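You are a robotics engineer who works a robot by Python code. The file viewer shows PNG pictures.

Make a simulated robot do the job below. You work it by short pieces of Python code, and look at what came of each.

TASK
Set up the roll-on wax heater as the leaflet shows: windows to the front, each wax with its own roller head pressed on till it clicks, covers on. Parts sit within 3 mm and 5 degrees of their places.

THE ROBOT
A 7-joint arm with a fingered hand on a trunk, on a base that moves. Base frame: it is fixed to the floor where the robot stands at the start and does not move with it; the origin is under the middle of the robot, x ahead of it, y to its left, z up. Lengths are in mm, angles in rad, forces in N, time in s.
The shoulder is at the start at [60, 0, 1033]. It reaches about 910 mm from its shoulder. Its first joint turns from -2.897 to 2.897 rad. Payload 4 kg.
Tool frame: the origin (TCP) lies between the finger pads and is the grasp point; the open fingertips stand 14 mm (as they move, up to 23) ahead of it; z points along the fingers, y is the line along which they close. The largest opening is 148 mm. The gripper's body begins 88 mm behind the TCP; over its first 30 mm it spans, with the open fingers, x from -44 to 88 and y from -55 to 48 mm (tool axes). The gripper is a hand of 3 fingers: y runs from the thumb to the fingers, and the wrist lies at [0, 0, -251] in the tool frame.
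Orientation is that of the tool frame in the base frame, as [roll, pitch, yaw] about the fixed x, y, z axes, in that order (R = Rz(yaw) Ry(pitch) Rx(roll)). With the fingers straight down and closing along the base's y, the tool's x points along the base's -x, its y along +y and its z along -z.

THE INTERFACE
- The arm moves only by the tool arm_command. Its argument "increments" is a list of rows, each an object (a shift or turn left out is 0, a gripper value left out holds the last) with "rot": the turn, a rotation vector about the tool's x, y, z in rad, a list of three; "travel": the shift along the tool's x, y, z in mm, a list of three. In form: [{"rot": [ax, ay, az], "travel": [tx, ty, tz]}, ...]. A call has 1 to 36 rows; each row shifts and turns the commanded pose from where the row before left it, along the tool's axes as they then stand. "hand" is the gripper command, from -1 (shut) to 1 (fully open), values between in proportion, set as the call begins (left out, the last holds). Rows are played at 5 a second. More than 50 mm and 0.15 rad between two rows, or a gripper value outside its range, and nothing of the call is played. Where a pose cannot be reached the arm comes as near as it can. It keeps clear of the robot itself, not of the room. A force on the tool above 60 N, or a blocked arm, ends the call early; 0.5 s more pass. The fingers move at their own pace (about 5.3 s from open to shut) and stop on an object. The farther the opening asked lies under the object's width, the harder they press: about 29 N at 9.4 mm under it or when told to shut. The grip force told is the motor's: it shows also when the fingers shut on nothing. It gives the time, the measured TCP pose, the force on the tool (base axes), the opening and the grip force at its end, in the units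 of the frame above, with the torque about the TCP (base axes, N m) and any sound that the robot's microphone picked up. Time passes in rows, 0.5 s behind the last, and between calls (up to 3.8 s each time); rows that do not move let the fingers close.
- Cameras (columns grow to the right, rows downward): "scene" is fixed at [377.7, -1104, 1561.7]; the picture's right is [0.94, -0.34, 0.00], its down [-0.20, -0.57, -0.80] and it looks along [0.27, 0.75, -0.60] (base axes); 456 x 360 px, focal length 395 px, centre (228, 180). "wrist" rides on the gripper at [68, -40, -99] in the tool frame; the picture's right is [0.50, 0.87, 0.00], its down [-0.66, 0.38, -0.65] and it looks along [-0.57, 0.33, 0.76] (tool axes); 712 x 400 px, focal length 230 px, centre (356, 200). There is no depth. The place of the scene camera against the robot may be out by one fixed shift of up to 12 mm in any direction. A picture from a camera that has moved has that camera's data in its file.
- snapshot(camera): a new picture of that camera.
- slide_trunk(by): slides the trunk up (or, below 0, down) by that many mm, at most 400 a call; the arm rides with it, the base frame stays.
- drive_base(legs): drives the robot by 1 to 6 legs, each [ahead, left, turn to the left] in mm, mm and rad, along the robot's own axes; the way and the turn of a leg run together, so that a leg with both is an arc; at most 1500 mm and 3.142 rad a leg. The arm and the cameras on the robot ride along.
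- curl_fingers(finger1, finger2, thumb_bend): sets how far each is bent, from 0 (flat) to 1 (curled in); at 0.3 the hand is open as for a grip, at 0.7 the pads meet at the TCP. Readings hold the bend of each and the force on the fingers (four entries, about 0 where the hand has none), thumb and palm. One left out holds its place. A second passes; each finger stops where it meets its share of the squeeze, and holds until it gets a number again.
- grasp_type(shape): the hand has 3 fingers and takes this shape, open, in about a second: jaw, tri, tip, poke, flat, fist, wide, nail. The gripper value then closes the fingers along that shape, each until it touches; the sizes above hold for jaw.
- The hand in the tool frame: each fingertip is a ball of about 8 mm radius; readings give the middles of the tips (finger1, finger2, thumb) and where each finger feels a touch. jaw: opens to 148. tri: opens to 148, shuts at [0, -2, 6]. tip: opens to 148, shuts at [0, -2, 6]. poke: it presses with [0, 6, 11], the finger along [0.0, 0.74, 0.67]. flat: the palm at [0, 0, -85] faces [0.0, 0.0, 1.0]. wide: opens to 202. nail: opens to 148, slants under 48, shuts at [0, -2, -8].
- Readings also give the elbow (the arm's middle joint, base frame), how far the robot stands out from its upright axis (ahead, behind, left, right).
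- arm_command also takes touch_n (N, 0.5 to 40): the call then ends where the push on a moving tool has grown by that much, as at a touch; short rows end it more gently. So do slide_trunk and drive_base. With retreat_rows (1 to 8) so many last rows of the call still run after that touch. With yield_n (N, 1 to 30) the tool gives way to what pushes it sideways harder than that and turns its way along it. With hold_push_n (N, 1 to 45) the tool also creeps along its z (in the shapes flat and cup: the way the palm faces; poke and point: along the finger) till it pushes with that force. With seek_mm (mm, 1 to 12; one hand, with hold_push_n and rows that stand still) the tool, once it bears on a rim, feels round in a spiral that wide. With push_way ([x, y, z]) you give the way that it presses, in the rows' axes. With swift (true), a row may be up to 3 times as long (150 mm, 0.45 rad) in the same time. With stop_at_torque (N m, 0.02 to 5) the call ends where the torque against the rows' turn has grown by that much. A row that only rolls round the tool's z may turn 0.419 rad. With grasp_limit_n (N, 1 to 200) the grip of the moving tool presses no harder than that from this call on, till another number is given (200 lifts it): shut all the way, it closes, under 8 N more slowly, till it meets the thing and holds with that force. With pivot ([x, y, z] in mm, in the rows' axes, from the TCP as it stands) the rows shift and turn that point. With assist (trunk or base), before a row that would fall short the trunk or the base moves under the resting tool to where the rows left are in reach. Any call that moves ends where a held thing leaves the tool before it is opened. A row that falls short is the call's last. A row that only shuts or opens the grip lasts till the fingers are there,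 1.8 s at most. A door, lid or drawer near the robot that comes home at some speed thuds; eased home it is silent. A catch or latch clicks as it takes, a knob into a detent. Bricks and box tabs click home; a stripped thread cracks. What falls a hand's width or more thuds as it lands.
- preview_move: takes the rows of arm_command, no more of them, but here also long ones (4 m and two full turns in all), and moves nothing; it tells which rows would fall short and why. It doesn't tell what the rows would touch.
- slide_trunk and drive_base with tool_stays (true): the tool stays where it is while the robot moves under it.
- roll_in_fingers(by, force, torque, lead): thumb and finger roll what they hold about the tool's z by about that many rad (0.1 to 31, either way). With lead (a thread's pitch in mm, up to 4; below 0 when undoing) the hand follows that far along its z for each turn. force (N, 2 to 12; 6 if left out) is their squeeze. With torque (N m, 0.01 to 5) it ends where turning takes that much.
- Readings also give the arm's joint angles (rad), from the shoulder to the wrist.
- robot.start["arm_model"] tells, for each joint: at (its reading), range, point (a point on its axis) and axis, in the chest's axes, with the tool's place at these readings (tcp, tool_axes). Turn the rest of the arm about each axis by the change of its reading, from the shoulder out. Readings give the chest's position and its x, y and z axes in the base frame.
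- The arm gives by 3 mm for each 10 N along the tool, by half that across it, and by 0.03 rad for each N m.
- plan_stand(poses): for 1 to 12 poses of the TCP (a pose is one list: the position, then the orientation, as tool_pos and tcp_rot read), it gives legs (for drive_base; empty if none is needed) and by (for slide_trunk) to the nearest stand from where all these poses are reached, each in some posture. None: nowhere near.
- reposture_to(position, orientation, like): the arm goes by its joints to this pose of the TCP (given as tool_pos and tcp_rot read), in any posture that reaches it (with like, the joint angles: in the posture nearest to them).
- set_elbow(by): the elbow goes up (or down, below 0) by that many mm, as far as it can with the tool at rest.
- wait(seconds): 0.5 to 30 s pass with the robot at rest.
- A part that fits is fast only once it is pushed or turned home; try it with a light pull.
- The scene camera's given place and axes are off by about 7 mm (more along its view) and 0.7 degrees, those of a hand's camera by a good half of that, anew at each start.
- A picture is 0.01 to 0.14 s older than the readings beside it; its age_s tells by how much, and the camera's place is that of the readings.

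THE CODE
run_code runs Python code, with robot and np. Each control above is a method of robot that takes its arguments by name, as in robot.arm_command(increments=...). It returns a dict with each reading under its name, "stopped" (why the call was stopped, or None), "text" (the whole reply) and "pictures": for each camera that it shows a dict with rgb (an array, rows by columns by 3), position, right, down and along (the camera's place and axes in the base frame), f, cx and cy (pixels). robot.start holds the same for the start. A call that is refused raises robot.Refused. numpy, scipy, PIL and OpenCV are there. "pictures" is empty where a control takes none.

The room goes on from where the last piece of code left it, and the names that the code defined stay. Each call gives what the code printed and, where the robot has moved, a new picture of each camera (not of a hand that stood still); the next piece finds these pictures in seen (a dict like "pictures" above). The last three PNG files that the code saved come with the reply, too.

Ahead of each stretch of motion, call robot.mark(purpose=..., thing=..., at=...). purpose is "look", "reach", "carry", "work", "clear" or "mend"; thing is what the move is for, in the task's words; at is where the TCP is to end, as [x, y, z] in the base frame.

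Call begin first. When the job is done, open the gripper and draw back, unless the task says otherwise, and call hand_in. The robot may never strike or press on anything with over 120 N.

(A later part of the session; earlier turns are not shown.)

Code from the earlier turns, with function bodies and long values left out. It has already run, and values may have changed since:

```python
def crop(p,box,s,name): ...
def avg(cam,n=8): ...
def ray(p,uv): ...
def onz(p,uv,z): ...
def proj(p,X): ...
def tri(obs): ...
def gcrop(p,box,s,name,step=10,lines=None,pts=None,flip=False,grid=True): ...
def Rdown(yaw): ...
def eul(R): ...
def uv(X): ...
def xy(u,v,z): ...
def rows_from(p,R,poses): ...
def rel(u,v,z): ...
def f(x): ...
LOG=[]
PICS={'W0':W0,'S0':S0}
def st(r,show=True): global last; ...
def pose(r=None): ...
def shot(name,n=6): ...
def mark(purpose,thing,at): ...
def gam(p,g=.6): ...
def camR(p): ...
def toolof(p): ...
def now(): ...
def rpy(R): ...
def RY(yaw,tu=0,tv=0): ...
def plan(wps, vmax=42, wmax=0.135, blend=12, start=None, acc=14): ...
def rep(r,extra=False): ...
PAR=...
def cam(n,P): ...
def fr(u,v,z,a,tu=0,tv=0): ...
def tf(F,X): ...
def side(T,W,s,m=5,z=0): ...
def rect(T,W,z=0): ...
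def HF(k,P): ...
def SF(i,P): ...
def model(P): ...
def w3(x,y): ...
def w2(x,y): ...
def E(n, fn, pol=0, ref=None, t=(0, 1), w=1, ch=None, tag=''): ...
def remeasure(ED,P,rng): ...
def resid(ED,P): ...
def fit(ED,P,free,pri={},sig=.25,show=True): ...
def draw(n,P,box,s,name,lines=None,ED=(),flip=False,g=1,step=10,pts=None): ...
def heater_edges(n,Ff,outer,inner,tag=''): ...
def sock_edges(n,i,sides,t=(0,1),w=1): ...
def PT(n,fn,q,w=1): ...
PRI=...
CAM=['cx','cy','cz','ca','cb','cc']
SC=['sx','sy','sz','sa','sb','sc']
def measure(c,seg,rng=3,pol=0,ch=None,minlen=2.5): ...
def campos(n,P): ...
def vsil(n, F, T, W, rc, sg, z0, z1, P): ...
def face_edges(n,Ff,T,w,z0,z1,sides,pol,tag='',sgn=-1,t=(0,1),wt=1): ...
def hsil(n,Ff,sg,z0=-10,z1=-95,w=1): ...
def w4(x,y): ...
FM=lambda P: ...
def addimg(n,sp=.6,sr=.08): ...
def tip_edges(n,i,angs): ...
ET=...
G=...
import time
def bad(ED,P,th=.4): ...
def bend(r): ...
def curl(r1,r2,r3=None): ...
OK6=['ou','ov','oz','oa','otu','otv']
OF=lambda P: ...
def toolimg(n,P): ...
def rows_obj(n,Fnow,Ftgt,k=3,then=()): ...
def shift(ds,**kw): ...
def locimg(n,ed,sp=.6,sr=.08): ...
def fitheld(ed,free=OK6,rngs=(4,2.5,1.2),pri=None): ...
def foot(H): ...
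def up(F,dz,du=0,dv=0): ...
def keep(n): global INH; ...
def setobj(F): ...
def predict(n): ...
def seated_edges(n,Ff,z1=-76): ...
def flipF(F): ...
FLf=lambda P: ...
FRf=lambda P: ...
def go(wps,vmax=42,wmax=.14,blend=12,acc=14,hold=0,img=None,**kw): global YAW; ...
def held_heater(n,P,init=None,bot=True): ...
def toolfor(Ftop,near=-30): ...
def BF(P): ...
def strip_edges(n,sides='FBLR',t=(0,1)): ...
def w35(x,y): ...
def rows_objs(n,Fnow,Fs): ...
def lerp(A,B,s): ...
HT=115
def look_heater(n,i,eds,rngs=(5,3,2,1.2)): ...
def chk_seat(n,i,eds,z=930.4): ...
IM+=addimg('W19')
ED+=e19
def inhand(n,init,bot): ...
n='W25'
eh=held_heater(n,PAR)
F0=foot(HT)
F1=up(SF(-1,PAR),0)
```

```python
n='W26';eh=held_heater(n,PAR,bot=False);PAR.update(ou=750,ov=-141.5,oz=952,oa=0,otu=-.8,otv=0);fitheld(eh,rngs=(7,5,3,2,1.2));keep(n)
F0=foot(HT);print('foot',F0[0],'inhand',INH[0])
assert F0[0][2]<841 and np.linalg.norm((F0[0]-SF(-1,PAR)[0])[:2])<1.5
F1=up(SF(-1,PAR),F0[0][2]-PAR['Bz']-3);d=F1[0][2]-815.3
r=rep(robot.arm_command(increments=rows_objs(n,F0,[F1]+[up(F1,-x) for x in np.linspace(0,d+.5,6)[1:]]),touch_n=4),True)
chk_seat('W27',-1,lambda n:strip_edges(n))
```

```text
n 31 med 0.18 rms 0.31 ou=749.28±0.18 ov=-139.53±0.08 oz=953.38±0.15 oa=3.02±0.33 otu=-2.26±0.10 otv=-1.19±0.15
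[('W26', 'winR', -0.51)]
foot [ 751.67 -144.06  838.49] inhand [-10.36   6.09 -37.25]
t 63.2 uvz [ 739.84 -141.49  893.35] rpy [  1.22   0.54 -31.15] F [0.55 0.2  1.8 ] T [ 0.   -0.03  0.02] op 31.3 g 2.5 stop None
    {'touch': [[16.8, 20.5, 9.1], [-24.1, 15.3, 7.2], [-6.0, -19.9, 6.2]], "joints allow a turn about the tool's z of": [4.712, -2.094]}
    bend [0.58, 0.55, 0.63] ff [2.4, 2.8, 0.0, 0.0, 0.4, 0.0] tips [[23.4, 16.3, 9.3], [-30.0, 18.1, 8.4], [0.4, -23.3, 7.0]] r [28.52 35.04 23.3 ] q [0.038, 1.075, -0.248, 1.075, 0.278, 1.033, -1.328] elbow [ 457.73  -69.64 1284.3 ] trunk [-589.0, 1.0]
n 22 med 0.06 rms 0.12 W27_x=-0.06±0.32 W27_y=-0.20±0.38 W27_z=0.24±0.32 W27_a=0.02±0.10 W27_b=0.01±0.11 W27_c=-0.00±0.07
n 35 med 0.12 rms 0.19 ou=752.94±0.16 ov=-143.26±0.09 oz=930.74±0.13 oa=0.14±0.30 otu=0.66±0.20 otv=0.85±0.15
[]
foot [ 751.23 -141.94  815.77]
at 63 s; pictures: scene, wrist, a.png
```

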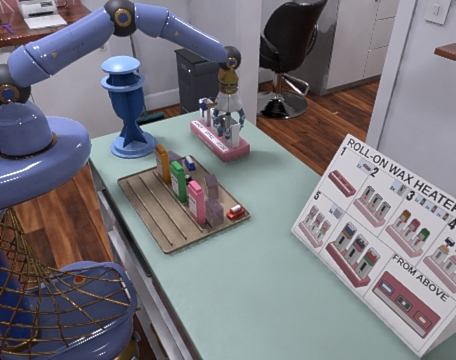

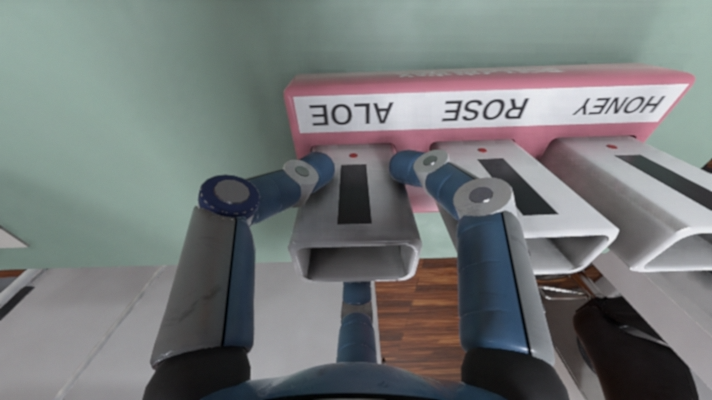

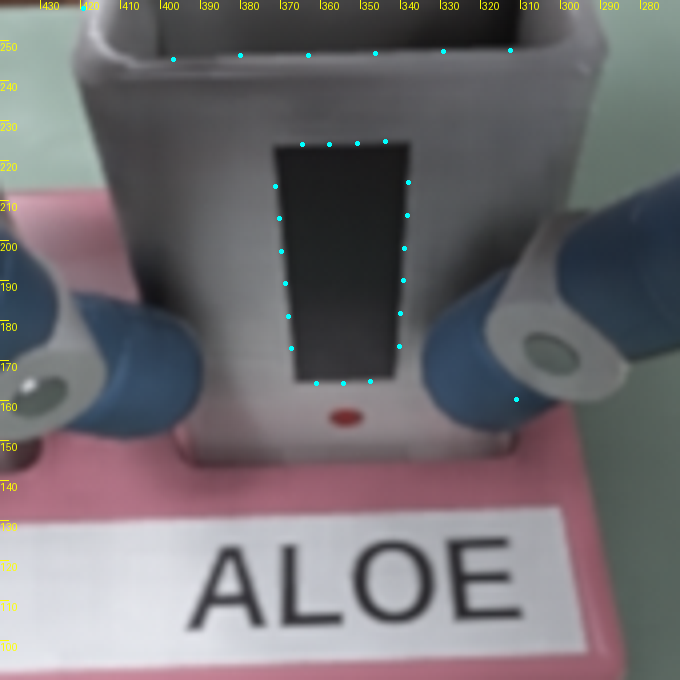

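```python
def rsil(n,F,A,B,r,out,P):
    A,B=tf(F,[A,B]);o=campos(n,P);t=(B-A)/np.linalg.norm(B-A);w=o-A;w-=t*(w@t);L=np.linalg.norm(w);w/=L
    m=np.cross(t,w);m*=np.sign(m@(F[1]@np.array(out,float)));s=r/L;m=m*np.sqrt(1-s*s)+w*s
    return np.array([A+r*m,B+r*m])
OUT={'F':[-1,0],'B':[1,0],'L':[0,1],'R':[0,-1]}
def topsil(n,F,T,W,z,r,s,P,sg=1,m=2):
    A,B=side(T-2*r,W-2*r,s,m,z-sg*r);return rsil(n,F,A,B,r,OUT[s]+[sg],P)
PAR.update(cW=50,cT=23,cr=3,cz0=923,nW=42,nT=16,nH=10,nr=1.5,bW=40,b0=27,b1=88,cH=118,Hu=488.5,Hv=-170.8,Ha=1.5,Au=491.3,Av=-280.5,Aa=1.5,Pu=494.2,Pv=-390.2,Pa=1.5)
def CF(k,P): return fr(P[k+'u'],P[k+'v'],P['cz0'],P[k+'a'])
def cart_edges(n,Ff,body='',neck='',vs=(),lab='',z=(-8,-90),t=(0,1),lt=(0,1),bot=''):
    o=[E(n,lambda P,s=s:topsil(n,Ff(P),P['cT'],P['cW'],0,P['cr'],s,P),tag='body'+s,t=t) for s in body]
    o+=[E(n,lambda P,s=s:topsil(n,Ff(P),P['nT'],P['nW'],P['nH'],P['nr'],s,P),tag='neck'+s,t=t) for s in neck]
    o+=[E(n,lambda P,s=s:vsil(n,Ff(P),P['cT'],P['cW'],P['cr'],s,z[0],z[1],P),tag=f'vs{s}') for s in vs]
    o+=[E(n,lambda P,s=s:topsil(n,Ff(P),P['cT'],P['cW'],-P['cH'],P['cr'],s,P,-1),tag='bot'+s) for s in bot]
    o+=face_edges(n,Ff,'cT','bW','b0','b1',lab,0,'lab',t=lt)
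    return o
def cmodel(P,Fs=None): return sum([[tf(F,rect(P['cT'],P['cW'])),tf(F,rect(P['nT'],P['nW'],P['nH'])),tf(F,[[-P['cT']/2,y*P['bW']/2,-P[z]] for y,z in[(1,'b0'),(-1,'b0'),(-1,'b1'),(1,'b1'),(1,'b0')]])] for F in Fs or [CF(k,P) for k in 'HAP']],[])
FH,FA,FP=[(lambda P,k=k:CF(k,P)) for k in 'HAP']
def LP(n,Ff,y,z,q): return PT(n,lambda P:tf(Ff(P),[-P['cT']/2,y*P['bW']/2,-P[z]]),q)
ini=[LP('W3',FA,1,'b0',w3(681,382)),LP('W3',FA,-1,'b0',w3(852,380)),LP('W4',FA,1,'b0',w4(627,159)),LP('W4',FA,-1,'b0',w4(819,158)),LP('W4',FP,1,'b0',w4(1121,160)),LP('W4',FP,1,'b1',w4(1067,358)),LP('W2',FP,1,'b1',w2(991,853)),LP('W3',FP,1,'b0',w3(1115,376)),LP('W3',FH,-1,'b0',w3(391,387)),LP('W4',FH,-1,'b0',w4(297,159)),LP('W4',FH,-1,'b1',w4(379,360))]
ini+=[PT(n,lambda P,Ff=Ff:tf(Ff(P),[0,0,P['nH']]),q,.5) for n,Ff,q in [('W11',FH,(356.5,41.5)),('W11',FA,(638,39))]]
fit(ini,PAR,['cz0','bW','b0','b1','Hu','Hv','Au','Av','Pu','Pv'],sig=.5)
ec=cart_edges('W3',FA,vs=(1,-1),lab='TLR',z=(-6,-70),lt=(0,.8))+cart_edges('W3',FA,neck='B',t=(0,.3))+cart_edges('W3',FH,neck='B',t=(0,.6),vs=(-1,),lab='R',z=(-30,-85),lt=(0,.6))+cart_edges('W3',FP,neck='B',t=(.6,1),vs=(1,),lab='L',z=(-6,-85),lt=(0,.2))
ec+=cart_edges('W4',FA,vs=(1,-1),z=(-5,-35))+cart_edges('W4',FH,vs=(-1,),lab='R',z=(-6,-95))+cart_edges('W4',FH,lab='TB',lt=(0,.2))+cart_edges('W4',FP,vs=(1,),lab='L',z=(-6,-95))+cart_edges('W4',FP,lab='TB',lt=(.5,1))
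for n in('W11','W12'): ec+=cart_edges(n,FH,body='FLR' if n=='W11' else 'LR',t=(0,.8))+cart_edges(n,FA,body='F',vs=(-1,),z=(-6,-70),t=(.4,1))
for n in('W19','W22'): ec+=cart_edges(n,FP,body='FLR' if n=='W19' else 'LR',t=(0,.8))+cart_edges(n,FA,body='F',vs=(1,),z=(-6,-70),t=(0,.6))
ec+=cart_edges('W11',FA,neck='R')+cart_edges('W19',FA,neck='L')
for n in('W0','W1','W2'): ec+=cart_edges(n,FA,neck='B',lab='T')+cart_edges(n,FP,neck='B',lab='T')
ec+=cart_edges('W2',FP,lab='BLR')+cart_edges('W2',FA,lab='BLR')+cart_edges('W2',FH,lab='TBLR',neck='B')
CG=['cW','cT','cr','cz0','nW','nT','nH','bW','b0','b1','Hu','Hv','Ha','Au','Av','Aa','Pu','Pv','Pa'];PRI.update(cr=(3,.5),nT=(16,1),nH=(10,1))
for rng in(4,2.5,1.2):
    remeasure(ec,PAR,rng);fit(ec,PAR,CG+addimg('W12')+addimg('W22'),PRI,sig=max(.25,rng/5),show=rng<2)
bad(ec,PAR,.5)
draw('W3',PAR,(200,140,520,260),4.5,'a.png',cmodel(PAR),ec,flip=True)
draw('W11',PAR,(280,0,712,110),3.3,'b.png',cmodel(PAR),ec)
draw('W4',PAR,(200,190,520,320),4.5,'c.png',cmodel(PAR),ec,flip=True)
```

```text
n 26 med 0.13 rms 1.58 cz0=916.61±0.51 bW=40.65±0.41 b0=23.13±0.54 b1=83.65±0.80 Hu=488.33±0.28 Hv=-171.00±0.28 Au=491.53±0.26 Av=-280.44±0.22 Pu=494.08±0.52 Pv=-389.84±0.60
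n 252 med 0.14 rms 0.2 cW=49.03±0.17 cT=24.97±0.35 cr=3.11±0.43 cz0=917.23±0.23 nW=41.22±0.74 nT=15.57±0.71 nH=10.55±0.38 bW=40.08±0.19 b0=24.01±0.28 b1=83.98±0.35 Hu=489.23±0.16 Hv=-170.43±0.06 Ha=1.93±0.30 Au=492.17±0.15 Av=-280.11±0.06 Aa=1.92±0.14 Pu=495.09±0.16 Pv=-389.59±0.06 Pa=2.17±0.28 W12_x=0.11±0.20 W12_y=0.72±0.15 W12_z=-1.88±0.23 W12_a=-0.06±0.07 W12_b=-0.07±0.07 W12_c=-0.02±0.08 W22_x=0.48±0.21 W22_y=0.56±0.17 W22_z=2.18±0.25 W22_a=-0.03±0.07 W22_b=0.04±0.07 W22_c=-0.02±0.08
[('W3', 'neckB', -0.71), ('W19', 'neckL', -0.54)]
at 63 s; pictures: a.png, b.png, c.png
```

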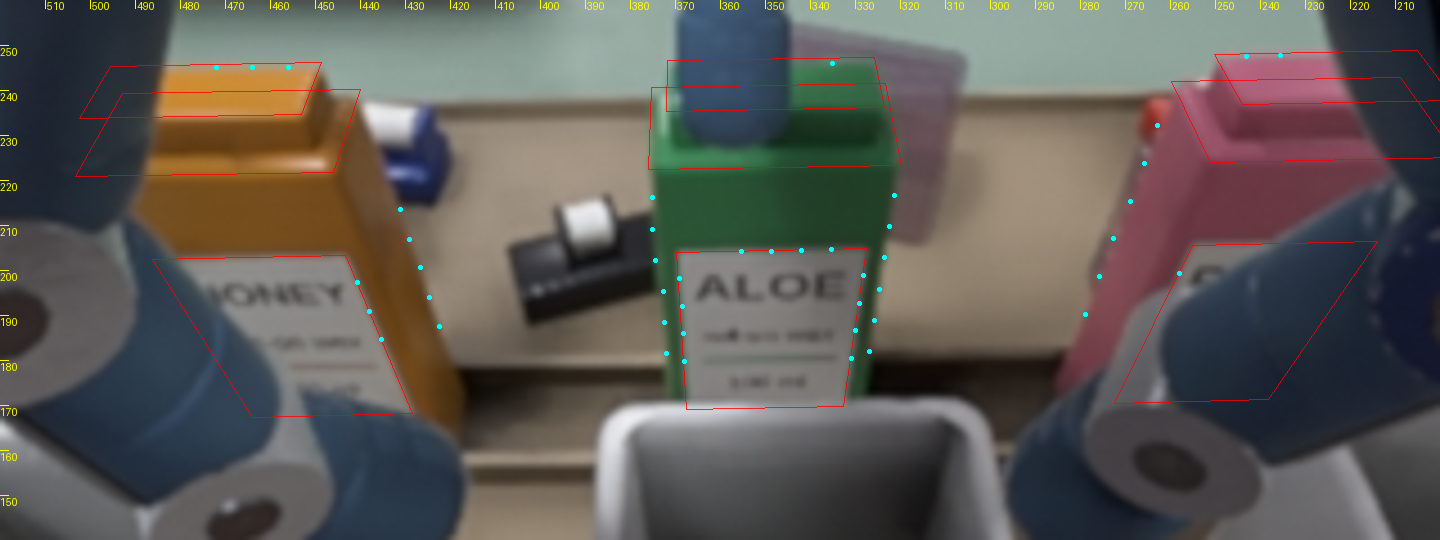

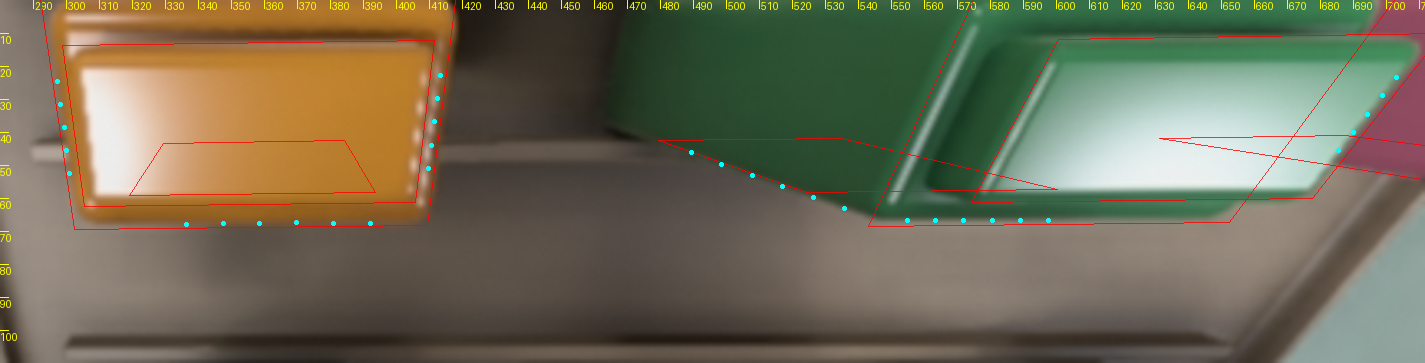

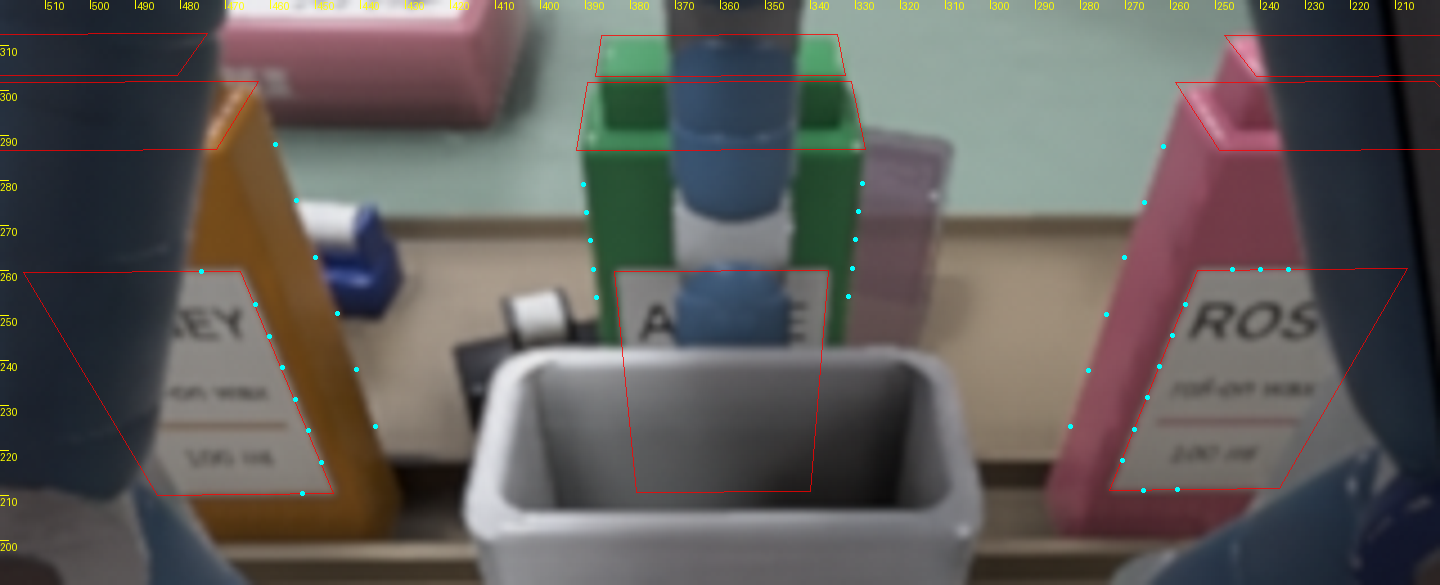

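```python
mark('clear','right heater',xy(740,-141,970))
r=curl(39,45)
mark('reach','honey wax cartridge',xy(489.5,-180.3,914))
r=go([(740,-141.5,975,-30),(489.5,-180.3,985,1.7),(489.5,-180.3,950,1.7)],blend=10)
shot('W28');addimg('W28',.8,.1)
draw('W28',PAR,(100,0,612,330),2.8,'a.png',cmodel(PAR),flip=True,step=20)
```

```text
t 64.2 uvz [ 739.61 -141.51  892.86] rpy [  1.27   0.6  -31.17] F [0.65 0.18 0.2 ] T [-0.   -0.02  0.01] op 54.1 g 0.0 stop None
    {'mean force': [0.11, -0.19, 0.38]}
    bend [0.53, 0.5, 0.53] ff [0.1, 0.0, 0.0, 0.1, 0.0, 0.1] tips [[34.2, 20.2, 6.1], [-39.4, 22.9, 5.8], [0.6, -40.6, 6.4]] r [39.72 45.57 40.6 ] q [0.04, 1.077, -0.246, 1.073, 0.278, 1.035, -1.328] elbow [ 457.73  -69.64 1284.3 ] trunk [-589.0, 1.0]
t 66.9 uvz [ 489.2  -182.04  949.07] rpy [ 0.11 -0.33  1.37] F [-0.04  0.31  0.1 ] T [-0.03 -0.04  0.  ] op 53.5 g 0.0 stop None
    {"joints allow a turn about the tool's z of": [5.934, -2.094]}
    bend [0.53, 0.5, 0.53] ff [0.1, 0.0, 0.0, 0.0, 0.0, 0.1] tips [[34.2, 20.2, 6.1], [-39.4, 22.9, 5.8], [0.6, -40.6, 6.4]] r [39.72 45.57 40.6 ] q [0.211, 0.393, -0.171, 2.187, 0.129, 0.567, -2.068] elbow [ 302.66  -92.4  1453.1 ] trunk [-589.0, 1.0]
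at 67 s; pictures: scene, wrist, a.png
```

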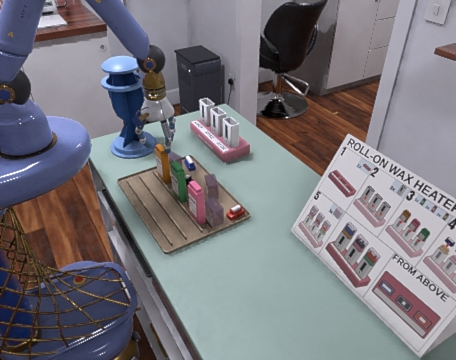

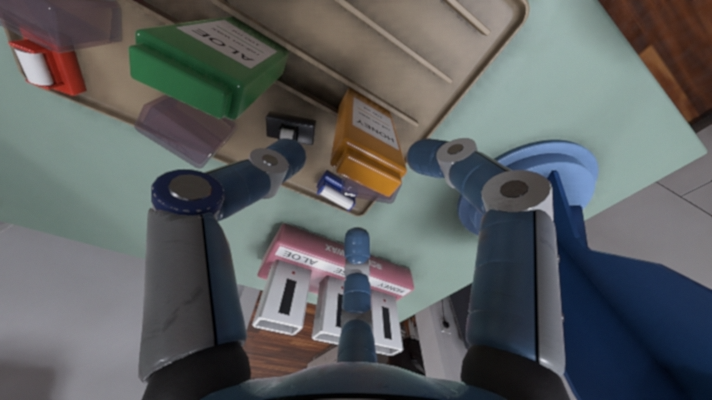

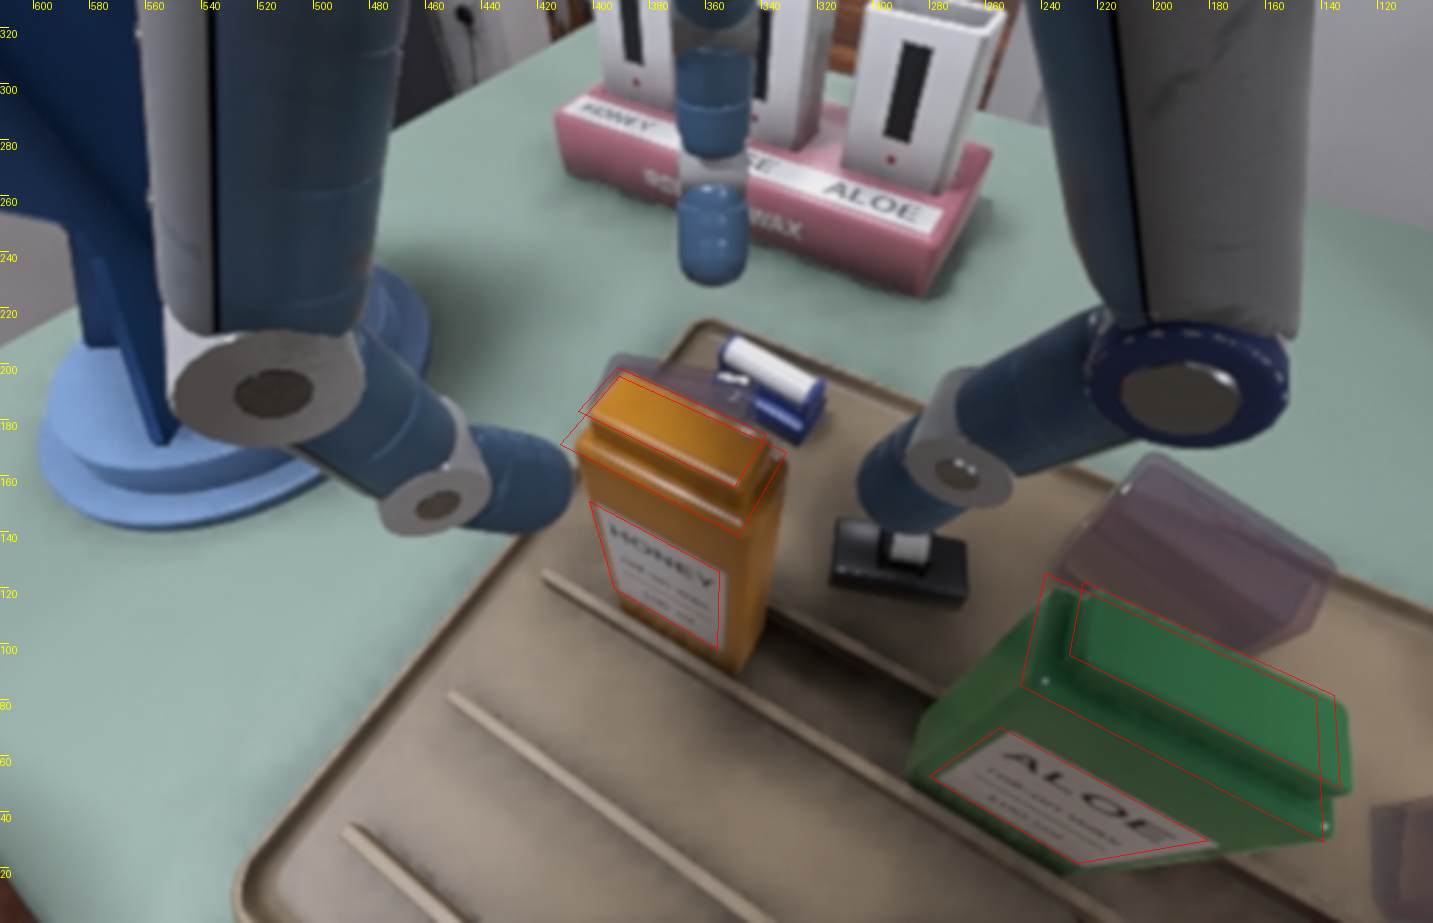

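```python
n='W28'
e28=cart_edges(n,FH,vs=(1,-1),lab='TBLR',z=(-8,-85),neck='BL')+cart_edges(n,FA,vs=(1,),lab='TBLR',z=(-8,-85),neck='BR')+strip_edges(n,'FBR',t=(0,.3))+strip_edges(n,'FBL',t=(.8,1))
IM+=addimg('W12')+addimg('W22')+addimg('W28')
for rng in(3.5,2,1.2):
    remeasure(e28,PAR,rng)
    if rng<3: remeasure(ec+ED,PAR,1.2)
    fit(ec+e28,PAR,CG+addimg('W28')+addimg('W12')+addimg('W22'),PRI,sig=max(.25,rng/5),show=False)
ec+=e28;t0=time.time()
fit(ED+ET+ec,PAR,CAM+G+CG+['l0','l1','lW']+SC+IM,PRI,show=False);print(time.time()-t0)
print({k:round(PAR[k],2) for k in CAM+G+CG+addimg('W28')});bad(ec,PAR,.5)
```

```text
15.586187362670898
{'cx': 0.84, 'cy': -0.58, 'cz': -1.99, 'ca': 0.04, 'cb': -0.47, 'cc': 0.06, 'hW': 59.45, 'hT': 33.57, 'hz': 919.46, 'hWi': 52.15, 'hTi': 25.32, 'Lu': 404.12, 'Lv': -173.69, 'La': 1.52, 'Mu': 406.88, 'Mv': -283.04, 'Ma': 1.48, 'Ru': 409.86, 'Rv': -392.73, 'Ra': 1.65, 'Bu': 752.18, 'Bv': -58.6, 'Ba': 0.07, 'Bz': 845.37, 'pitch': 85.23, 'sW': 60.99, 'sT': 34.8, 'wW': 15.86, 'w0': 9.19, 'w1': 59.51, 'hr': 5.25, 'tr': 8.06, 'cW': 49.02, 'cT': 25.14, 'cr': 3.22, 'cz0': 917.4, 'nW': 41.85, 'nT': 15.74, 'nH': 10.27, 'bW': 39.98, 'b0': 24.1, 'b1': 84.09, 'Hu': 489.18, 'Hv': -171.16, 'Ha': 1.43, 'Au': 492.04, 'Av': -280.72, 'Aa': 1.66, 'Pu': 494.8, 'Pv': -390.28, 'Pa': 1.4, 'W28_x': 0.15, 'W28_y': 1.18, 'W28_z': -0.51, 'W28_a': -0.01, 'W28_b': 0.1, 'W28_c': 0.07}
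[('W3', 'neckB', -0.61), ('W28', 'stripF', -1.18)]
at 67 s; pictures: none, as the robot has not moved
```

```python
def hv(r): return float((r-8)*2/148*2-1)
def grip(r=8,lim=10,n=1,**kw): return rep(robot.arm_command(increments=[{'travel':[0,0,0]}]*n,hand=hv(r),grasp_limit_n=lim,**kw),True)
r=go([(489.4,-181,938,1.5),(489.4,-181,914.5,1.5)],vmax=12,acc=8,blend=4,img='W28',hand=hv(30))
r=grip(8,10)
def inhand_cart(n,init=None,bot='',rngs=(5,3,2,1.2),z=(-50,-90)):
    if n not in PICS: shot(n)
    addimg(n,1,.12)
    if init is not None:
        p,R=toolimg(n,PAR);e=rpy(R);X=p+R@np.array(init);PAR.update(ou=X[0],ov=X[1],oz=X[2],oa=e[2],otu=e[0],otv=e[1])
    else: predict(n)
    eh=cart_edges(n,OF,vs=(1,-1),z=z,lab='BR',neck='BL')+cart_edges(n,OF,lab='T',lt=(0,.45))+cart_edges(n,OF,lab='L',lt=(.4,1),bot=bot)
    fitheld(eh,rngs=rngs);keep(n);print('inhand',INH[0],toolfor(fr(0,0,0,0),0))
    draw(n,PAR,(270,80,450,260),5,'a.png',cmodel(PAR,[OF(PAR)]),eh,flip=True);return eh
eh=inhand_cart('W29',[0,10,-3])
```

```text
t 68.4 uvz [ 489.74 -182.06  913.4 ] rpy [-0.35  0.04  1.37] F [-0.24 -0.16  0.4 ] T [ 0.01 -0.02  0.04] op 43.7 g 0.1 stop None
    {"joints allow a turn about the tool's z of": [5.934, -2.094]}
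    bend [0.59, 0.59, 0.58] ff [0.0, 0.0, 0.1, 0.0, 0.0, 0.0] tips [[24.9, 14.9, 5.9], [-24.9, 14.2, 5.6], [0.3, -30.0, 6.0]] r [29.02 28.66 30.  ] q [0.225, 0.485, -0.15, 2.187, 0.143, 0.476, -2.075] elbow [ 328.71 -100.86 1433.6 ] trunk [-589.0, 1.0]
t 69.7 uvz [ 489.72 -182.06  913.39] rpy [-0.36  0.05  1.38] F [-0.67 -0.27  0.3 ] T [-0.02  0.01  0.  ] op 24.7 g 10.2 stop None
    {'mean force': [-0.18, 0.05, 0.28], 'touch': [[11.7, 10.0, 6.4], [-11.8, 8.9, 5.7], [-0.2, -12.5, 5.2]], "joints allow a turn about the tool's z of": [5.934, -2.094]}
    bend [0.63, 0.64, 0.64] ff [6.3, 5.8, 0.0, 0.1, 7.2, 0.1] tips [[18.0, 10.0, 6.7], [-17.3, 9.5, 5.4], [0.2, -18.7, 5.9]] r [20.59 19.74 18.7 ] q [0.225, 0.485, -0.15, 2.187, 0.143, 0.476, -2.075] elbow [ 328.71 -100.86 1433.6 ] trunk [-589.0, 1.0]
n 33 med 0.07 rms 0.11 ou=489.60±0.27 ov=-169.96±0.33 oz=917.12±0.36 oa=-0.05±0.26 otu=-0.84±0.26 otv=0.79±0.18
[]
inhand [-0.16 12.07 -3.8 ] [  0.19 -12.04  -3.9    1.43   0.48  -0.75]
at 70 s; pictures: scene, wrist, a.png
```

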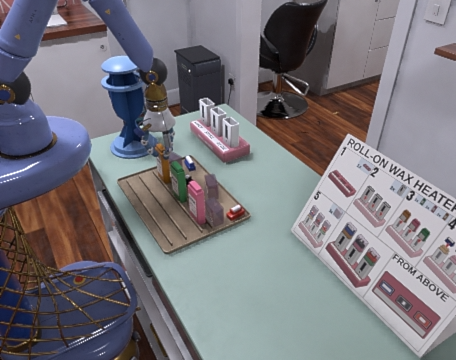

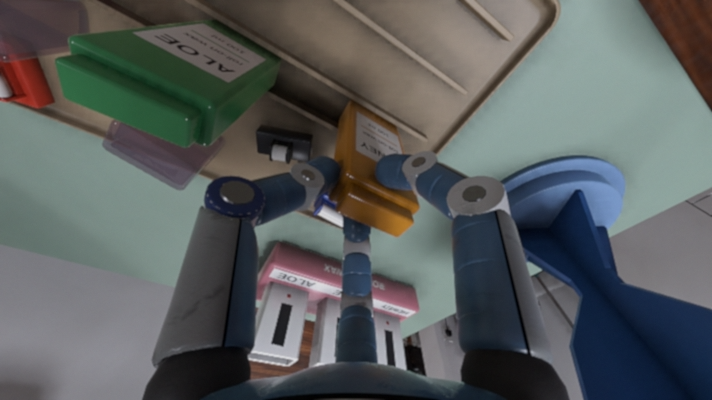

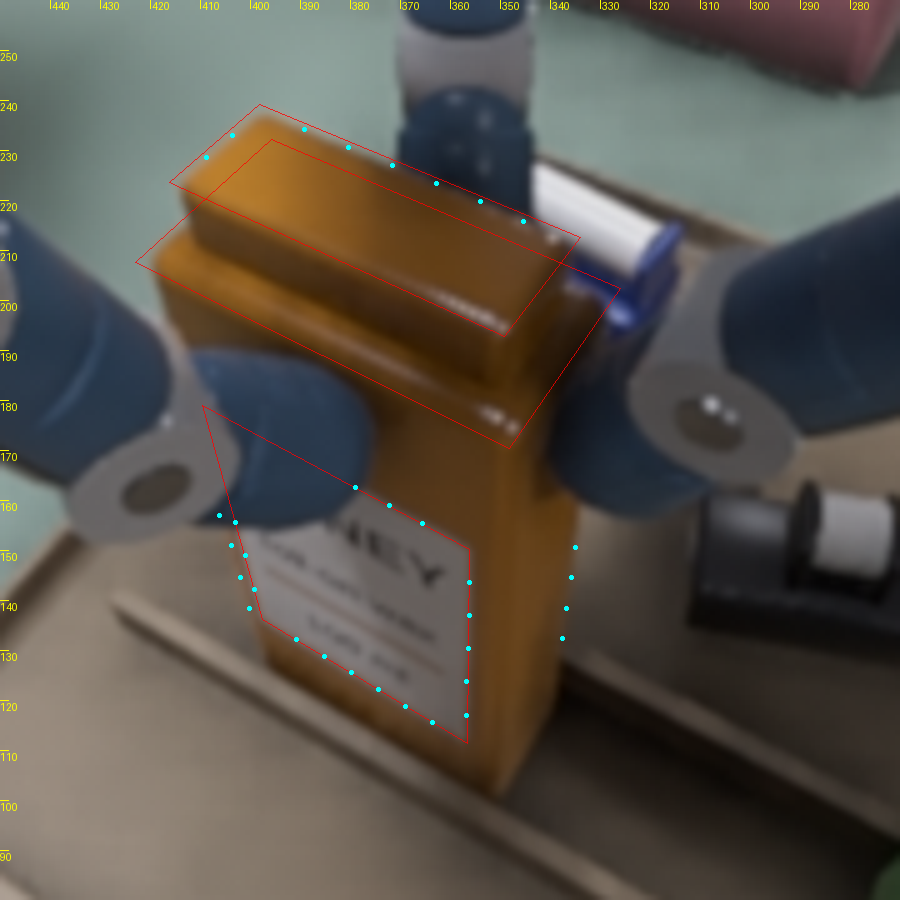

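```python
PAR['cH']=112;HZ=84.7   # heater top above the base top
T=toolfor(up(SF(1,PAR),HZ+PAR['cH']+14),0);print(T)
mark('carry','honey wax cartridge',xy(T[0],T[1],946))
r=go([(489.7,-182,1010,1.4),(640,-95,1075,1.4),T+[0,0,22,0,0,0],T],vmax=38,acc=9,blend=12)
shot('W30');locimg('W30',strip_edges('W30'),1,.12)
eh=inhand_cart('W30',bot='FR',z=(-50,-100))
def hmodel(P): return sum([[tf(up(SF(i,P),HZ),rect(P['hT'],P['hW'])),tf(up(SF(i,P),HZ),rect(P['hTi'],P['hWi']))] for i in(-1,0,1)],[])
draw('W30',PAR,(150,0,450,200),4.5,'b.png',hmodel(PAR),flip=True)
```

```text
[ 752.28   14.59 1052.17    1.49    0.48   -0.75]
t 73.4 uvz [ 751.84   14.98 1053.64] rpy [ 0.74 -0.59  1.89] F [-0.31 -0.55 -1.3 ] T [-0.02  0.01  0.02] op 24.1 g 9.8 stop None
    {'touch': [[13.5, 9.4, 5.8], [-10.7, 9.3, 4.7], [-0.2, -12.5, 6.4]], "joints allow a turn about the tool's z of": [4.887, -1.571]}
    bend [0.63, 0.64, 0.64] ff [7.6, 7.2, 0.0, 0.0, 8.1, 0.0] tips [[18.0, 10.0, 6.7], [-17.3, 9.5, 5.4], [-0.1, -17.4, 5.4]] r [20.59 19.74 17.4 ] q [-0.147, 0.887, -0.094, 0.904, 0.087, 1.34, -1.531] elbow [ 425.99  -15.67 1338.9 ] trunk [-589.0, 1.0]
n 6 med 0.02 rms 0.01 W30_x=0.52±0.57 W30_y=0.96±0.62 W30_z=0.35±0.97 W30_a=0.08±0.10 W30_b=-0.04±0.10 W30_c=0.01±0.11
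n 42 med 0.08 rms 0.12 ou=751.80±0.25 ov=28.58±0.31 oz=1058.17±0.33 oa=0.89±0.25 otu=-0.26±0.19 otv=-0.31±0.13
[]
inhand [ 0.17 12.55 -3.89] [  0.41 -12.47  -4.13   1.01   1.08  -0.34]
at 73 s; pictures: scene, wrist, a.png, b.png
```

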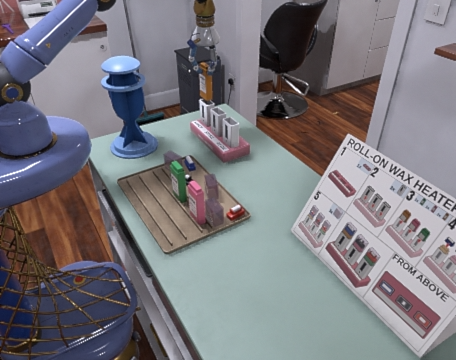

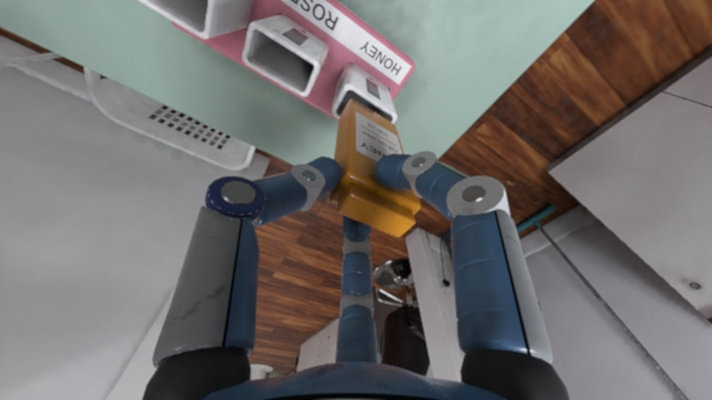

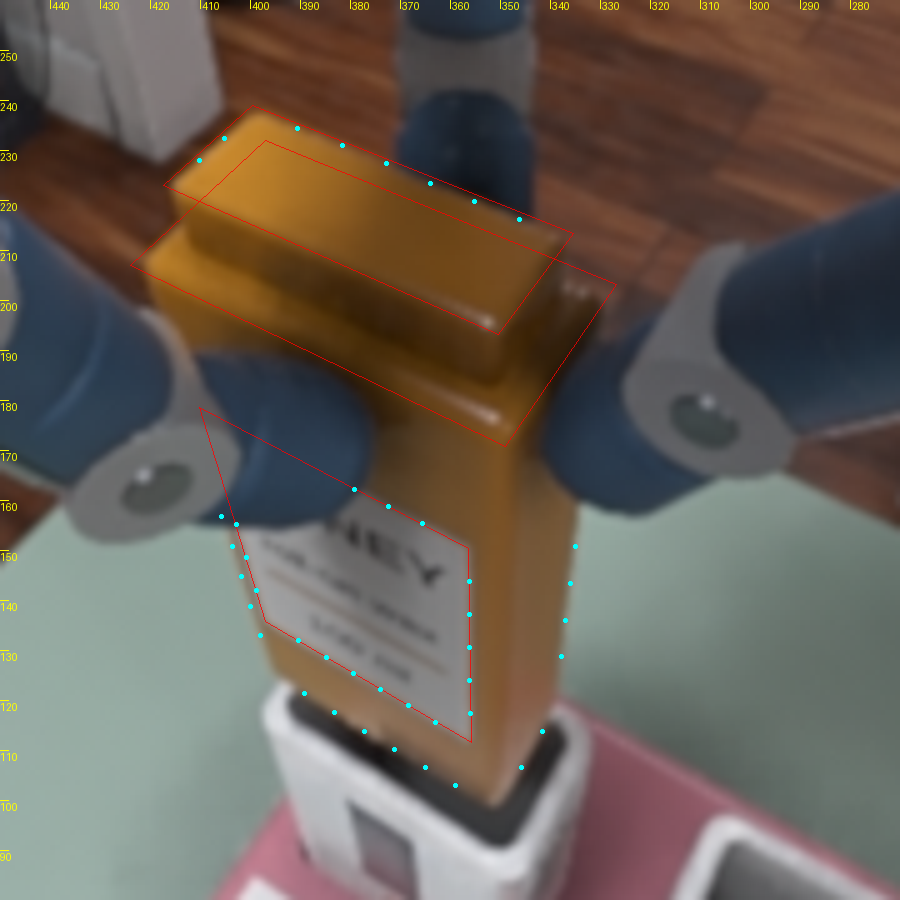

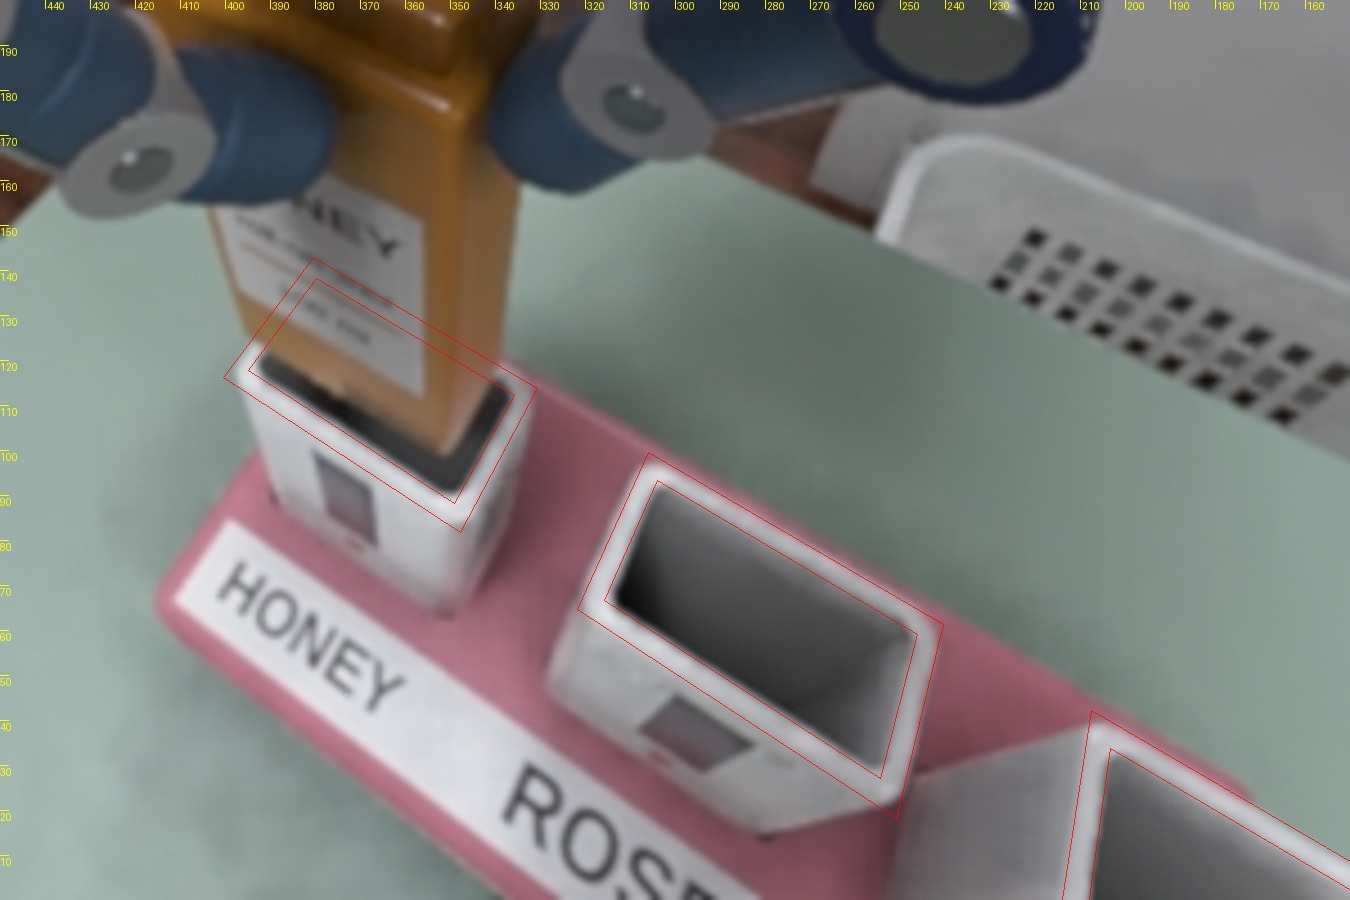

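```python
PAR['kz']=PAR['Bz']+HZ
for i in(-1,0,1):
    X=SF(i,PAR)[0];PAR.update({f'k{i}u':X[0],f'k{i}v':X[1],f'k{i}a':PAR['Ba']});PRI.update({f'k{i}u':(X[0],.4),f'k{i}v':(X[1],.4),f'k{i}a':(PAR['Ba'],.6)})
PRI['kz']=(PAR['kz'],.3)
KK=['kz']+[f'k{i}{c}' for i in(-1,0,1) for c in 'uva']
def KF(i,P): return fr(P[f'k{i}u'],P[f'k{i}v'],P['kz'],P[f'k{i}a'])
def kedges(n,i,o,inn,win='TBLR'):
    Ff=lambda P:KF(i,P);return heater_edges(n,Ff,o,inn,f'k{i}')+face_edges(n,Ff,'hT','wW','w0','w1',win,-1,f'k{i}win')
def envL(n): return strip_edges(n,'FBL',t=(.6,1))+kedges(n,1,'','FR')+kedges(n,0,'BLR','FBLR')
ek=envL('W30')+kedges('W23',1,'BL','FL')+kedges('W23',0,'','','BLR')+kedges('W24',1,'BL','FL')+kedges('W24',0,'','','BLR')+strip_edges('W23')+strip_edges('W24')+kedges('W18',1,'BL','F')+strip_edges('W18')
IK=sum([addimg(n,.8,.1) for n in('W30','W23','W24','W18')],[])
for rng in(2,1.2): remeasure(ek,PAR,rng);fit(ek,PAR,KK+IK,PRI,show=False)
print({k:round(PAR[k],2) for k in KK+IK[:6]});bad(ek,PAR)
predict('W30');PRI['cH']=(112,1.5);fitheld(eh,OK6+['cH'],rngs=(2,1.2));keep('W30')
F0=foot(PAR['cH']);F1=up(KF(1,PAR),3);print(F0[0],F1[0])
r=rep(robot.arm_command(increments=rows_objs('W30',F0,[lerp(F0,F1,.55),F1])),True)
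def look_cart(n,i,env):
    shot(n);locimg(n,env(n),1,.12);inhand_cart(n,bot='FR',z=(-50,-100))
    print('foot',foot(PAR['cH'])[0],'mouth',KF(i,PAR)[0],PAR[f'k{i}a'])
look_cart('W31',1,envL)
draw('W31',PAR,(320,70,420,150),10,'b.png',flip=True)
```

```text
{'kz': 930.12, 'k-1u': 752.27, 'k-1v': -143.84, 'k-1a': 0.07, 'k0u': 751.81, 'k0v': -58.39, 'k0a': 1.17, 'k1u': 752.17, 'k1v': 26.22, 'k1a': 0.3, 'W30_x': 0.38, 'W30_y': 0.96, 'W30_z': -0.14, 'W30_a': 0.11, 'W30_b': -0.07, 'W30_c': -0.09}
[]
n 42 med 0.08 rms 0.12 ou=751.85±0.26 ov=28.56±0.32 oz=1057.68±0.34 oa=0.77±0.25 otu=-0.30±0.22 otv=-0.27±0.16 cH=111.49±0.76
[]
[752.37  27.98 946.19] [752.17  26.22 933.12]
t 74.2 uvz [ 752.12   15.7  1039.71] rpy [ 0.64 -0.62  1.41] F [ 0.41  0.53 -1.7 ] T [-0.03 -0.    0.01] op 24.1 g 10.6 stop None
    {'touch': [[12.7, 10.1, 6.3], [-11.1, 9.5, 5.4], [0.1, -12.6, 5.6]], "joints allow a turn about the tool's z of": [4.887, -1.571]}
    bend [0.63, 0.64, 0.64] ff [7.6, 7.2, 0.0, 0.0, 7.9, 0.1] tips [[18.0, 10.0, 6.7], [-17.3, 9.5, 5.4], [-0.1, -17.4, 5.4]] r [20.59 19.74 17.4 ] q [-0.145, 0.897, -0.094, 0.932, 0.087, 1.304, -1.527] elbow [ 428.3   -16.85 1336.5 ] trunk [-589.0, 1.0]
n 64 med 0.14 rms 0.25 W31_x=0.24±0.34 W31_y=-0.77±0.38 W31_z=0.02±0.26 W31_a=0.02±0.08 W31_b=-0.02±0.08 W31_c=-0.19±0.07
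n 38 med 0.18 rms 0.3 ou=753.15±0.27 ov=28.63±0.36 oz=1042.54±0.38 oa=-0.50±0.27 otu=-2.54±0.22 otv=1.49±0.14
[]
inhand [-0.94 13.89 -2.6 ] [ -0.41 -13.75  -3.39   1.71   3.22  -2.11]
foot [750.26  23.69 931.19] mouth [752.17  26.22 930.12] 0.30309217455008425
at 74 s; pictures: scene, wrist, a.png, b.png
```

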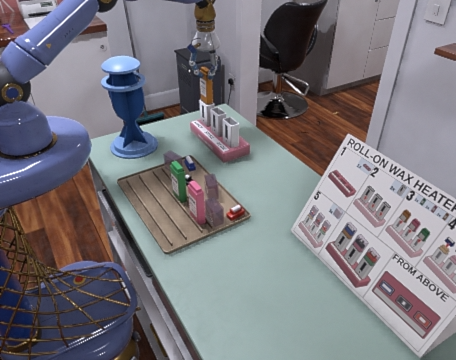

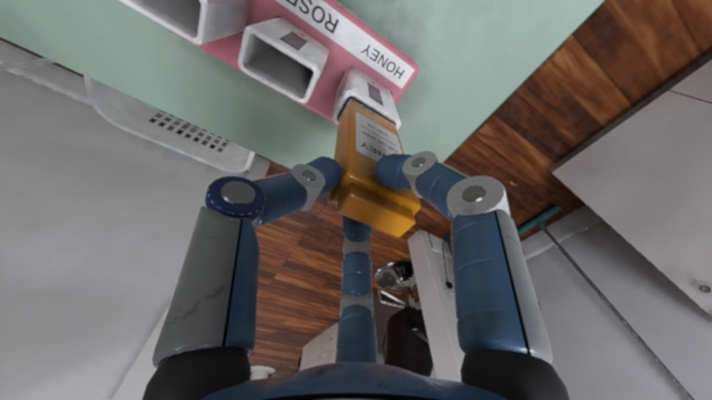

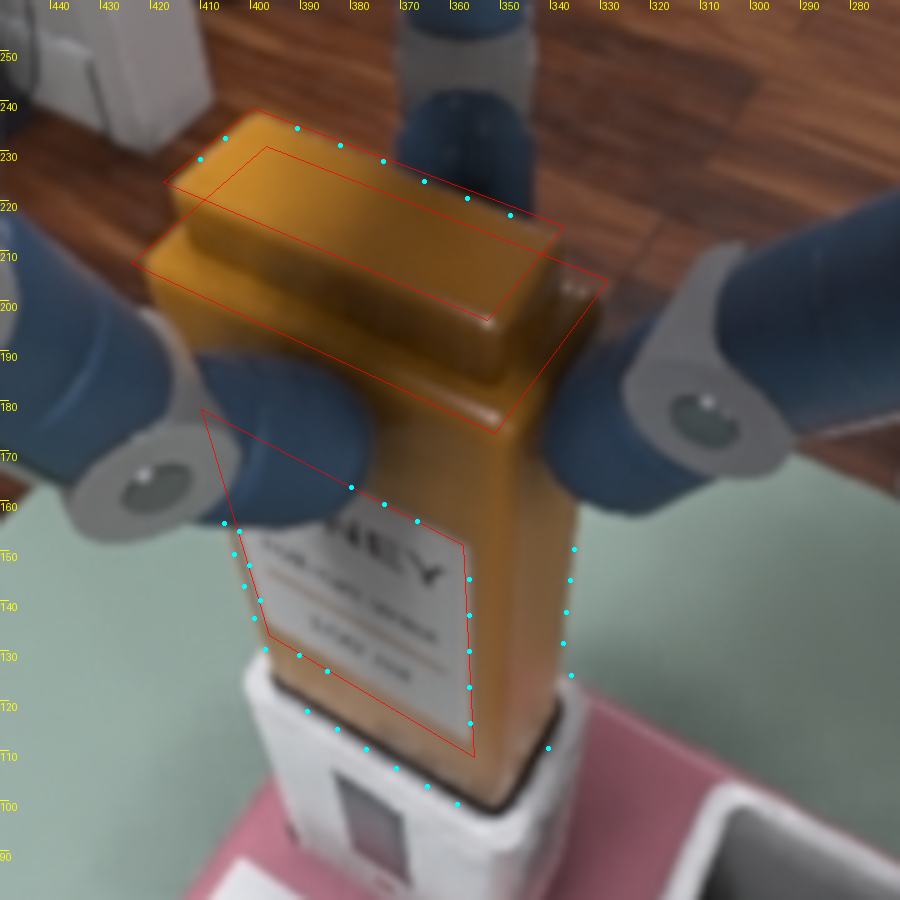

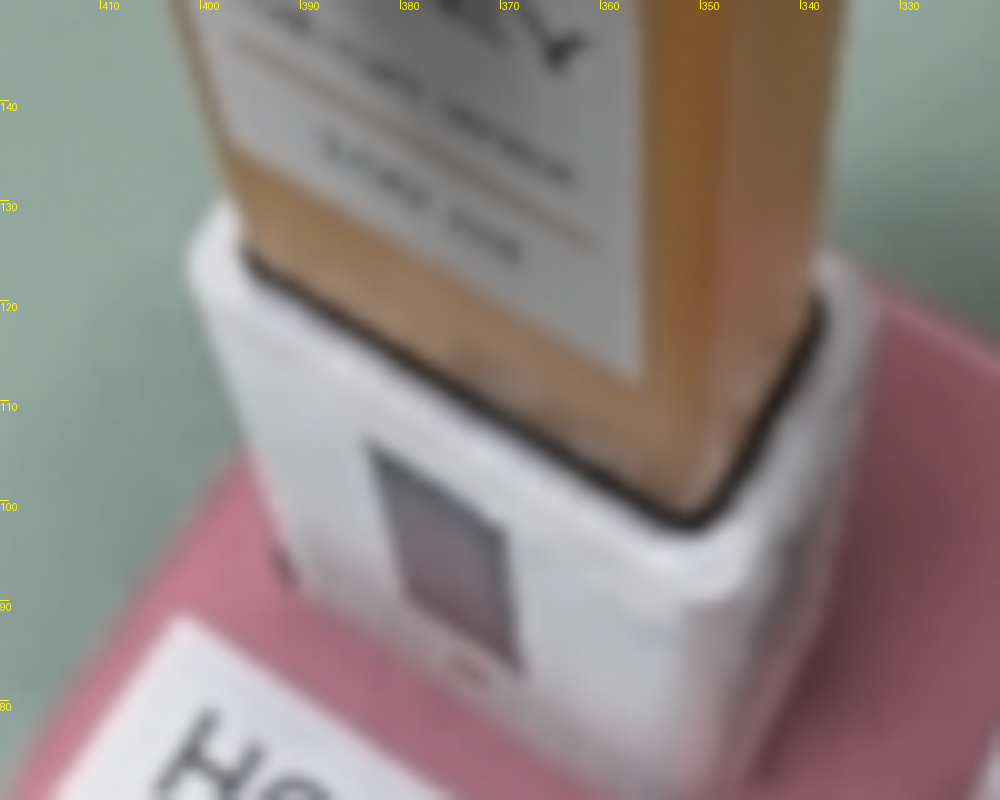

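```python
PAR.update(ou=751.85,ov=28.56,oz=1057.68,oa=.77,otu=-.3,otv=-.27);keep('W30')
predict('W31');print('pred',foot(PAR['cH'])[0],[round(PAR[k],2) for k in OK6])
inhand_cart('W31',rngs=(1.5,1.2),z=(-50,-90));print('foot',foot(PAR['cH'])[0],'mouth',KF(1,PAR)[0])
```

```text
pred [752.61  26.36 932.26] [752.12, 27.3, 1043.74, 0.19, -0.48, -0.25]
n 33 med 0.05 rms 0.09 ou=752.06±0.27 ov=27.10±0.34 oz=1043.86±0.35 oa=0.18±0.26 otu=-0.23±0.26 otv=-0.30±0.18
[]
inhand [ 0.17 12.4  -3.95] [  0.42 -12.34  -4.14   1.04   0.89  -0.35]
foot [752.65  26.66 932.37] mouth [752.17  26.22 930.12]
at 74 s; pictures: a.png
```

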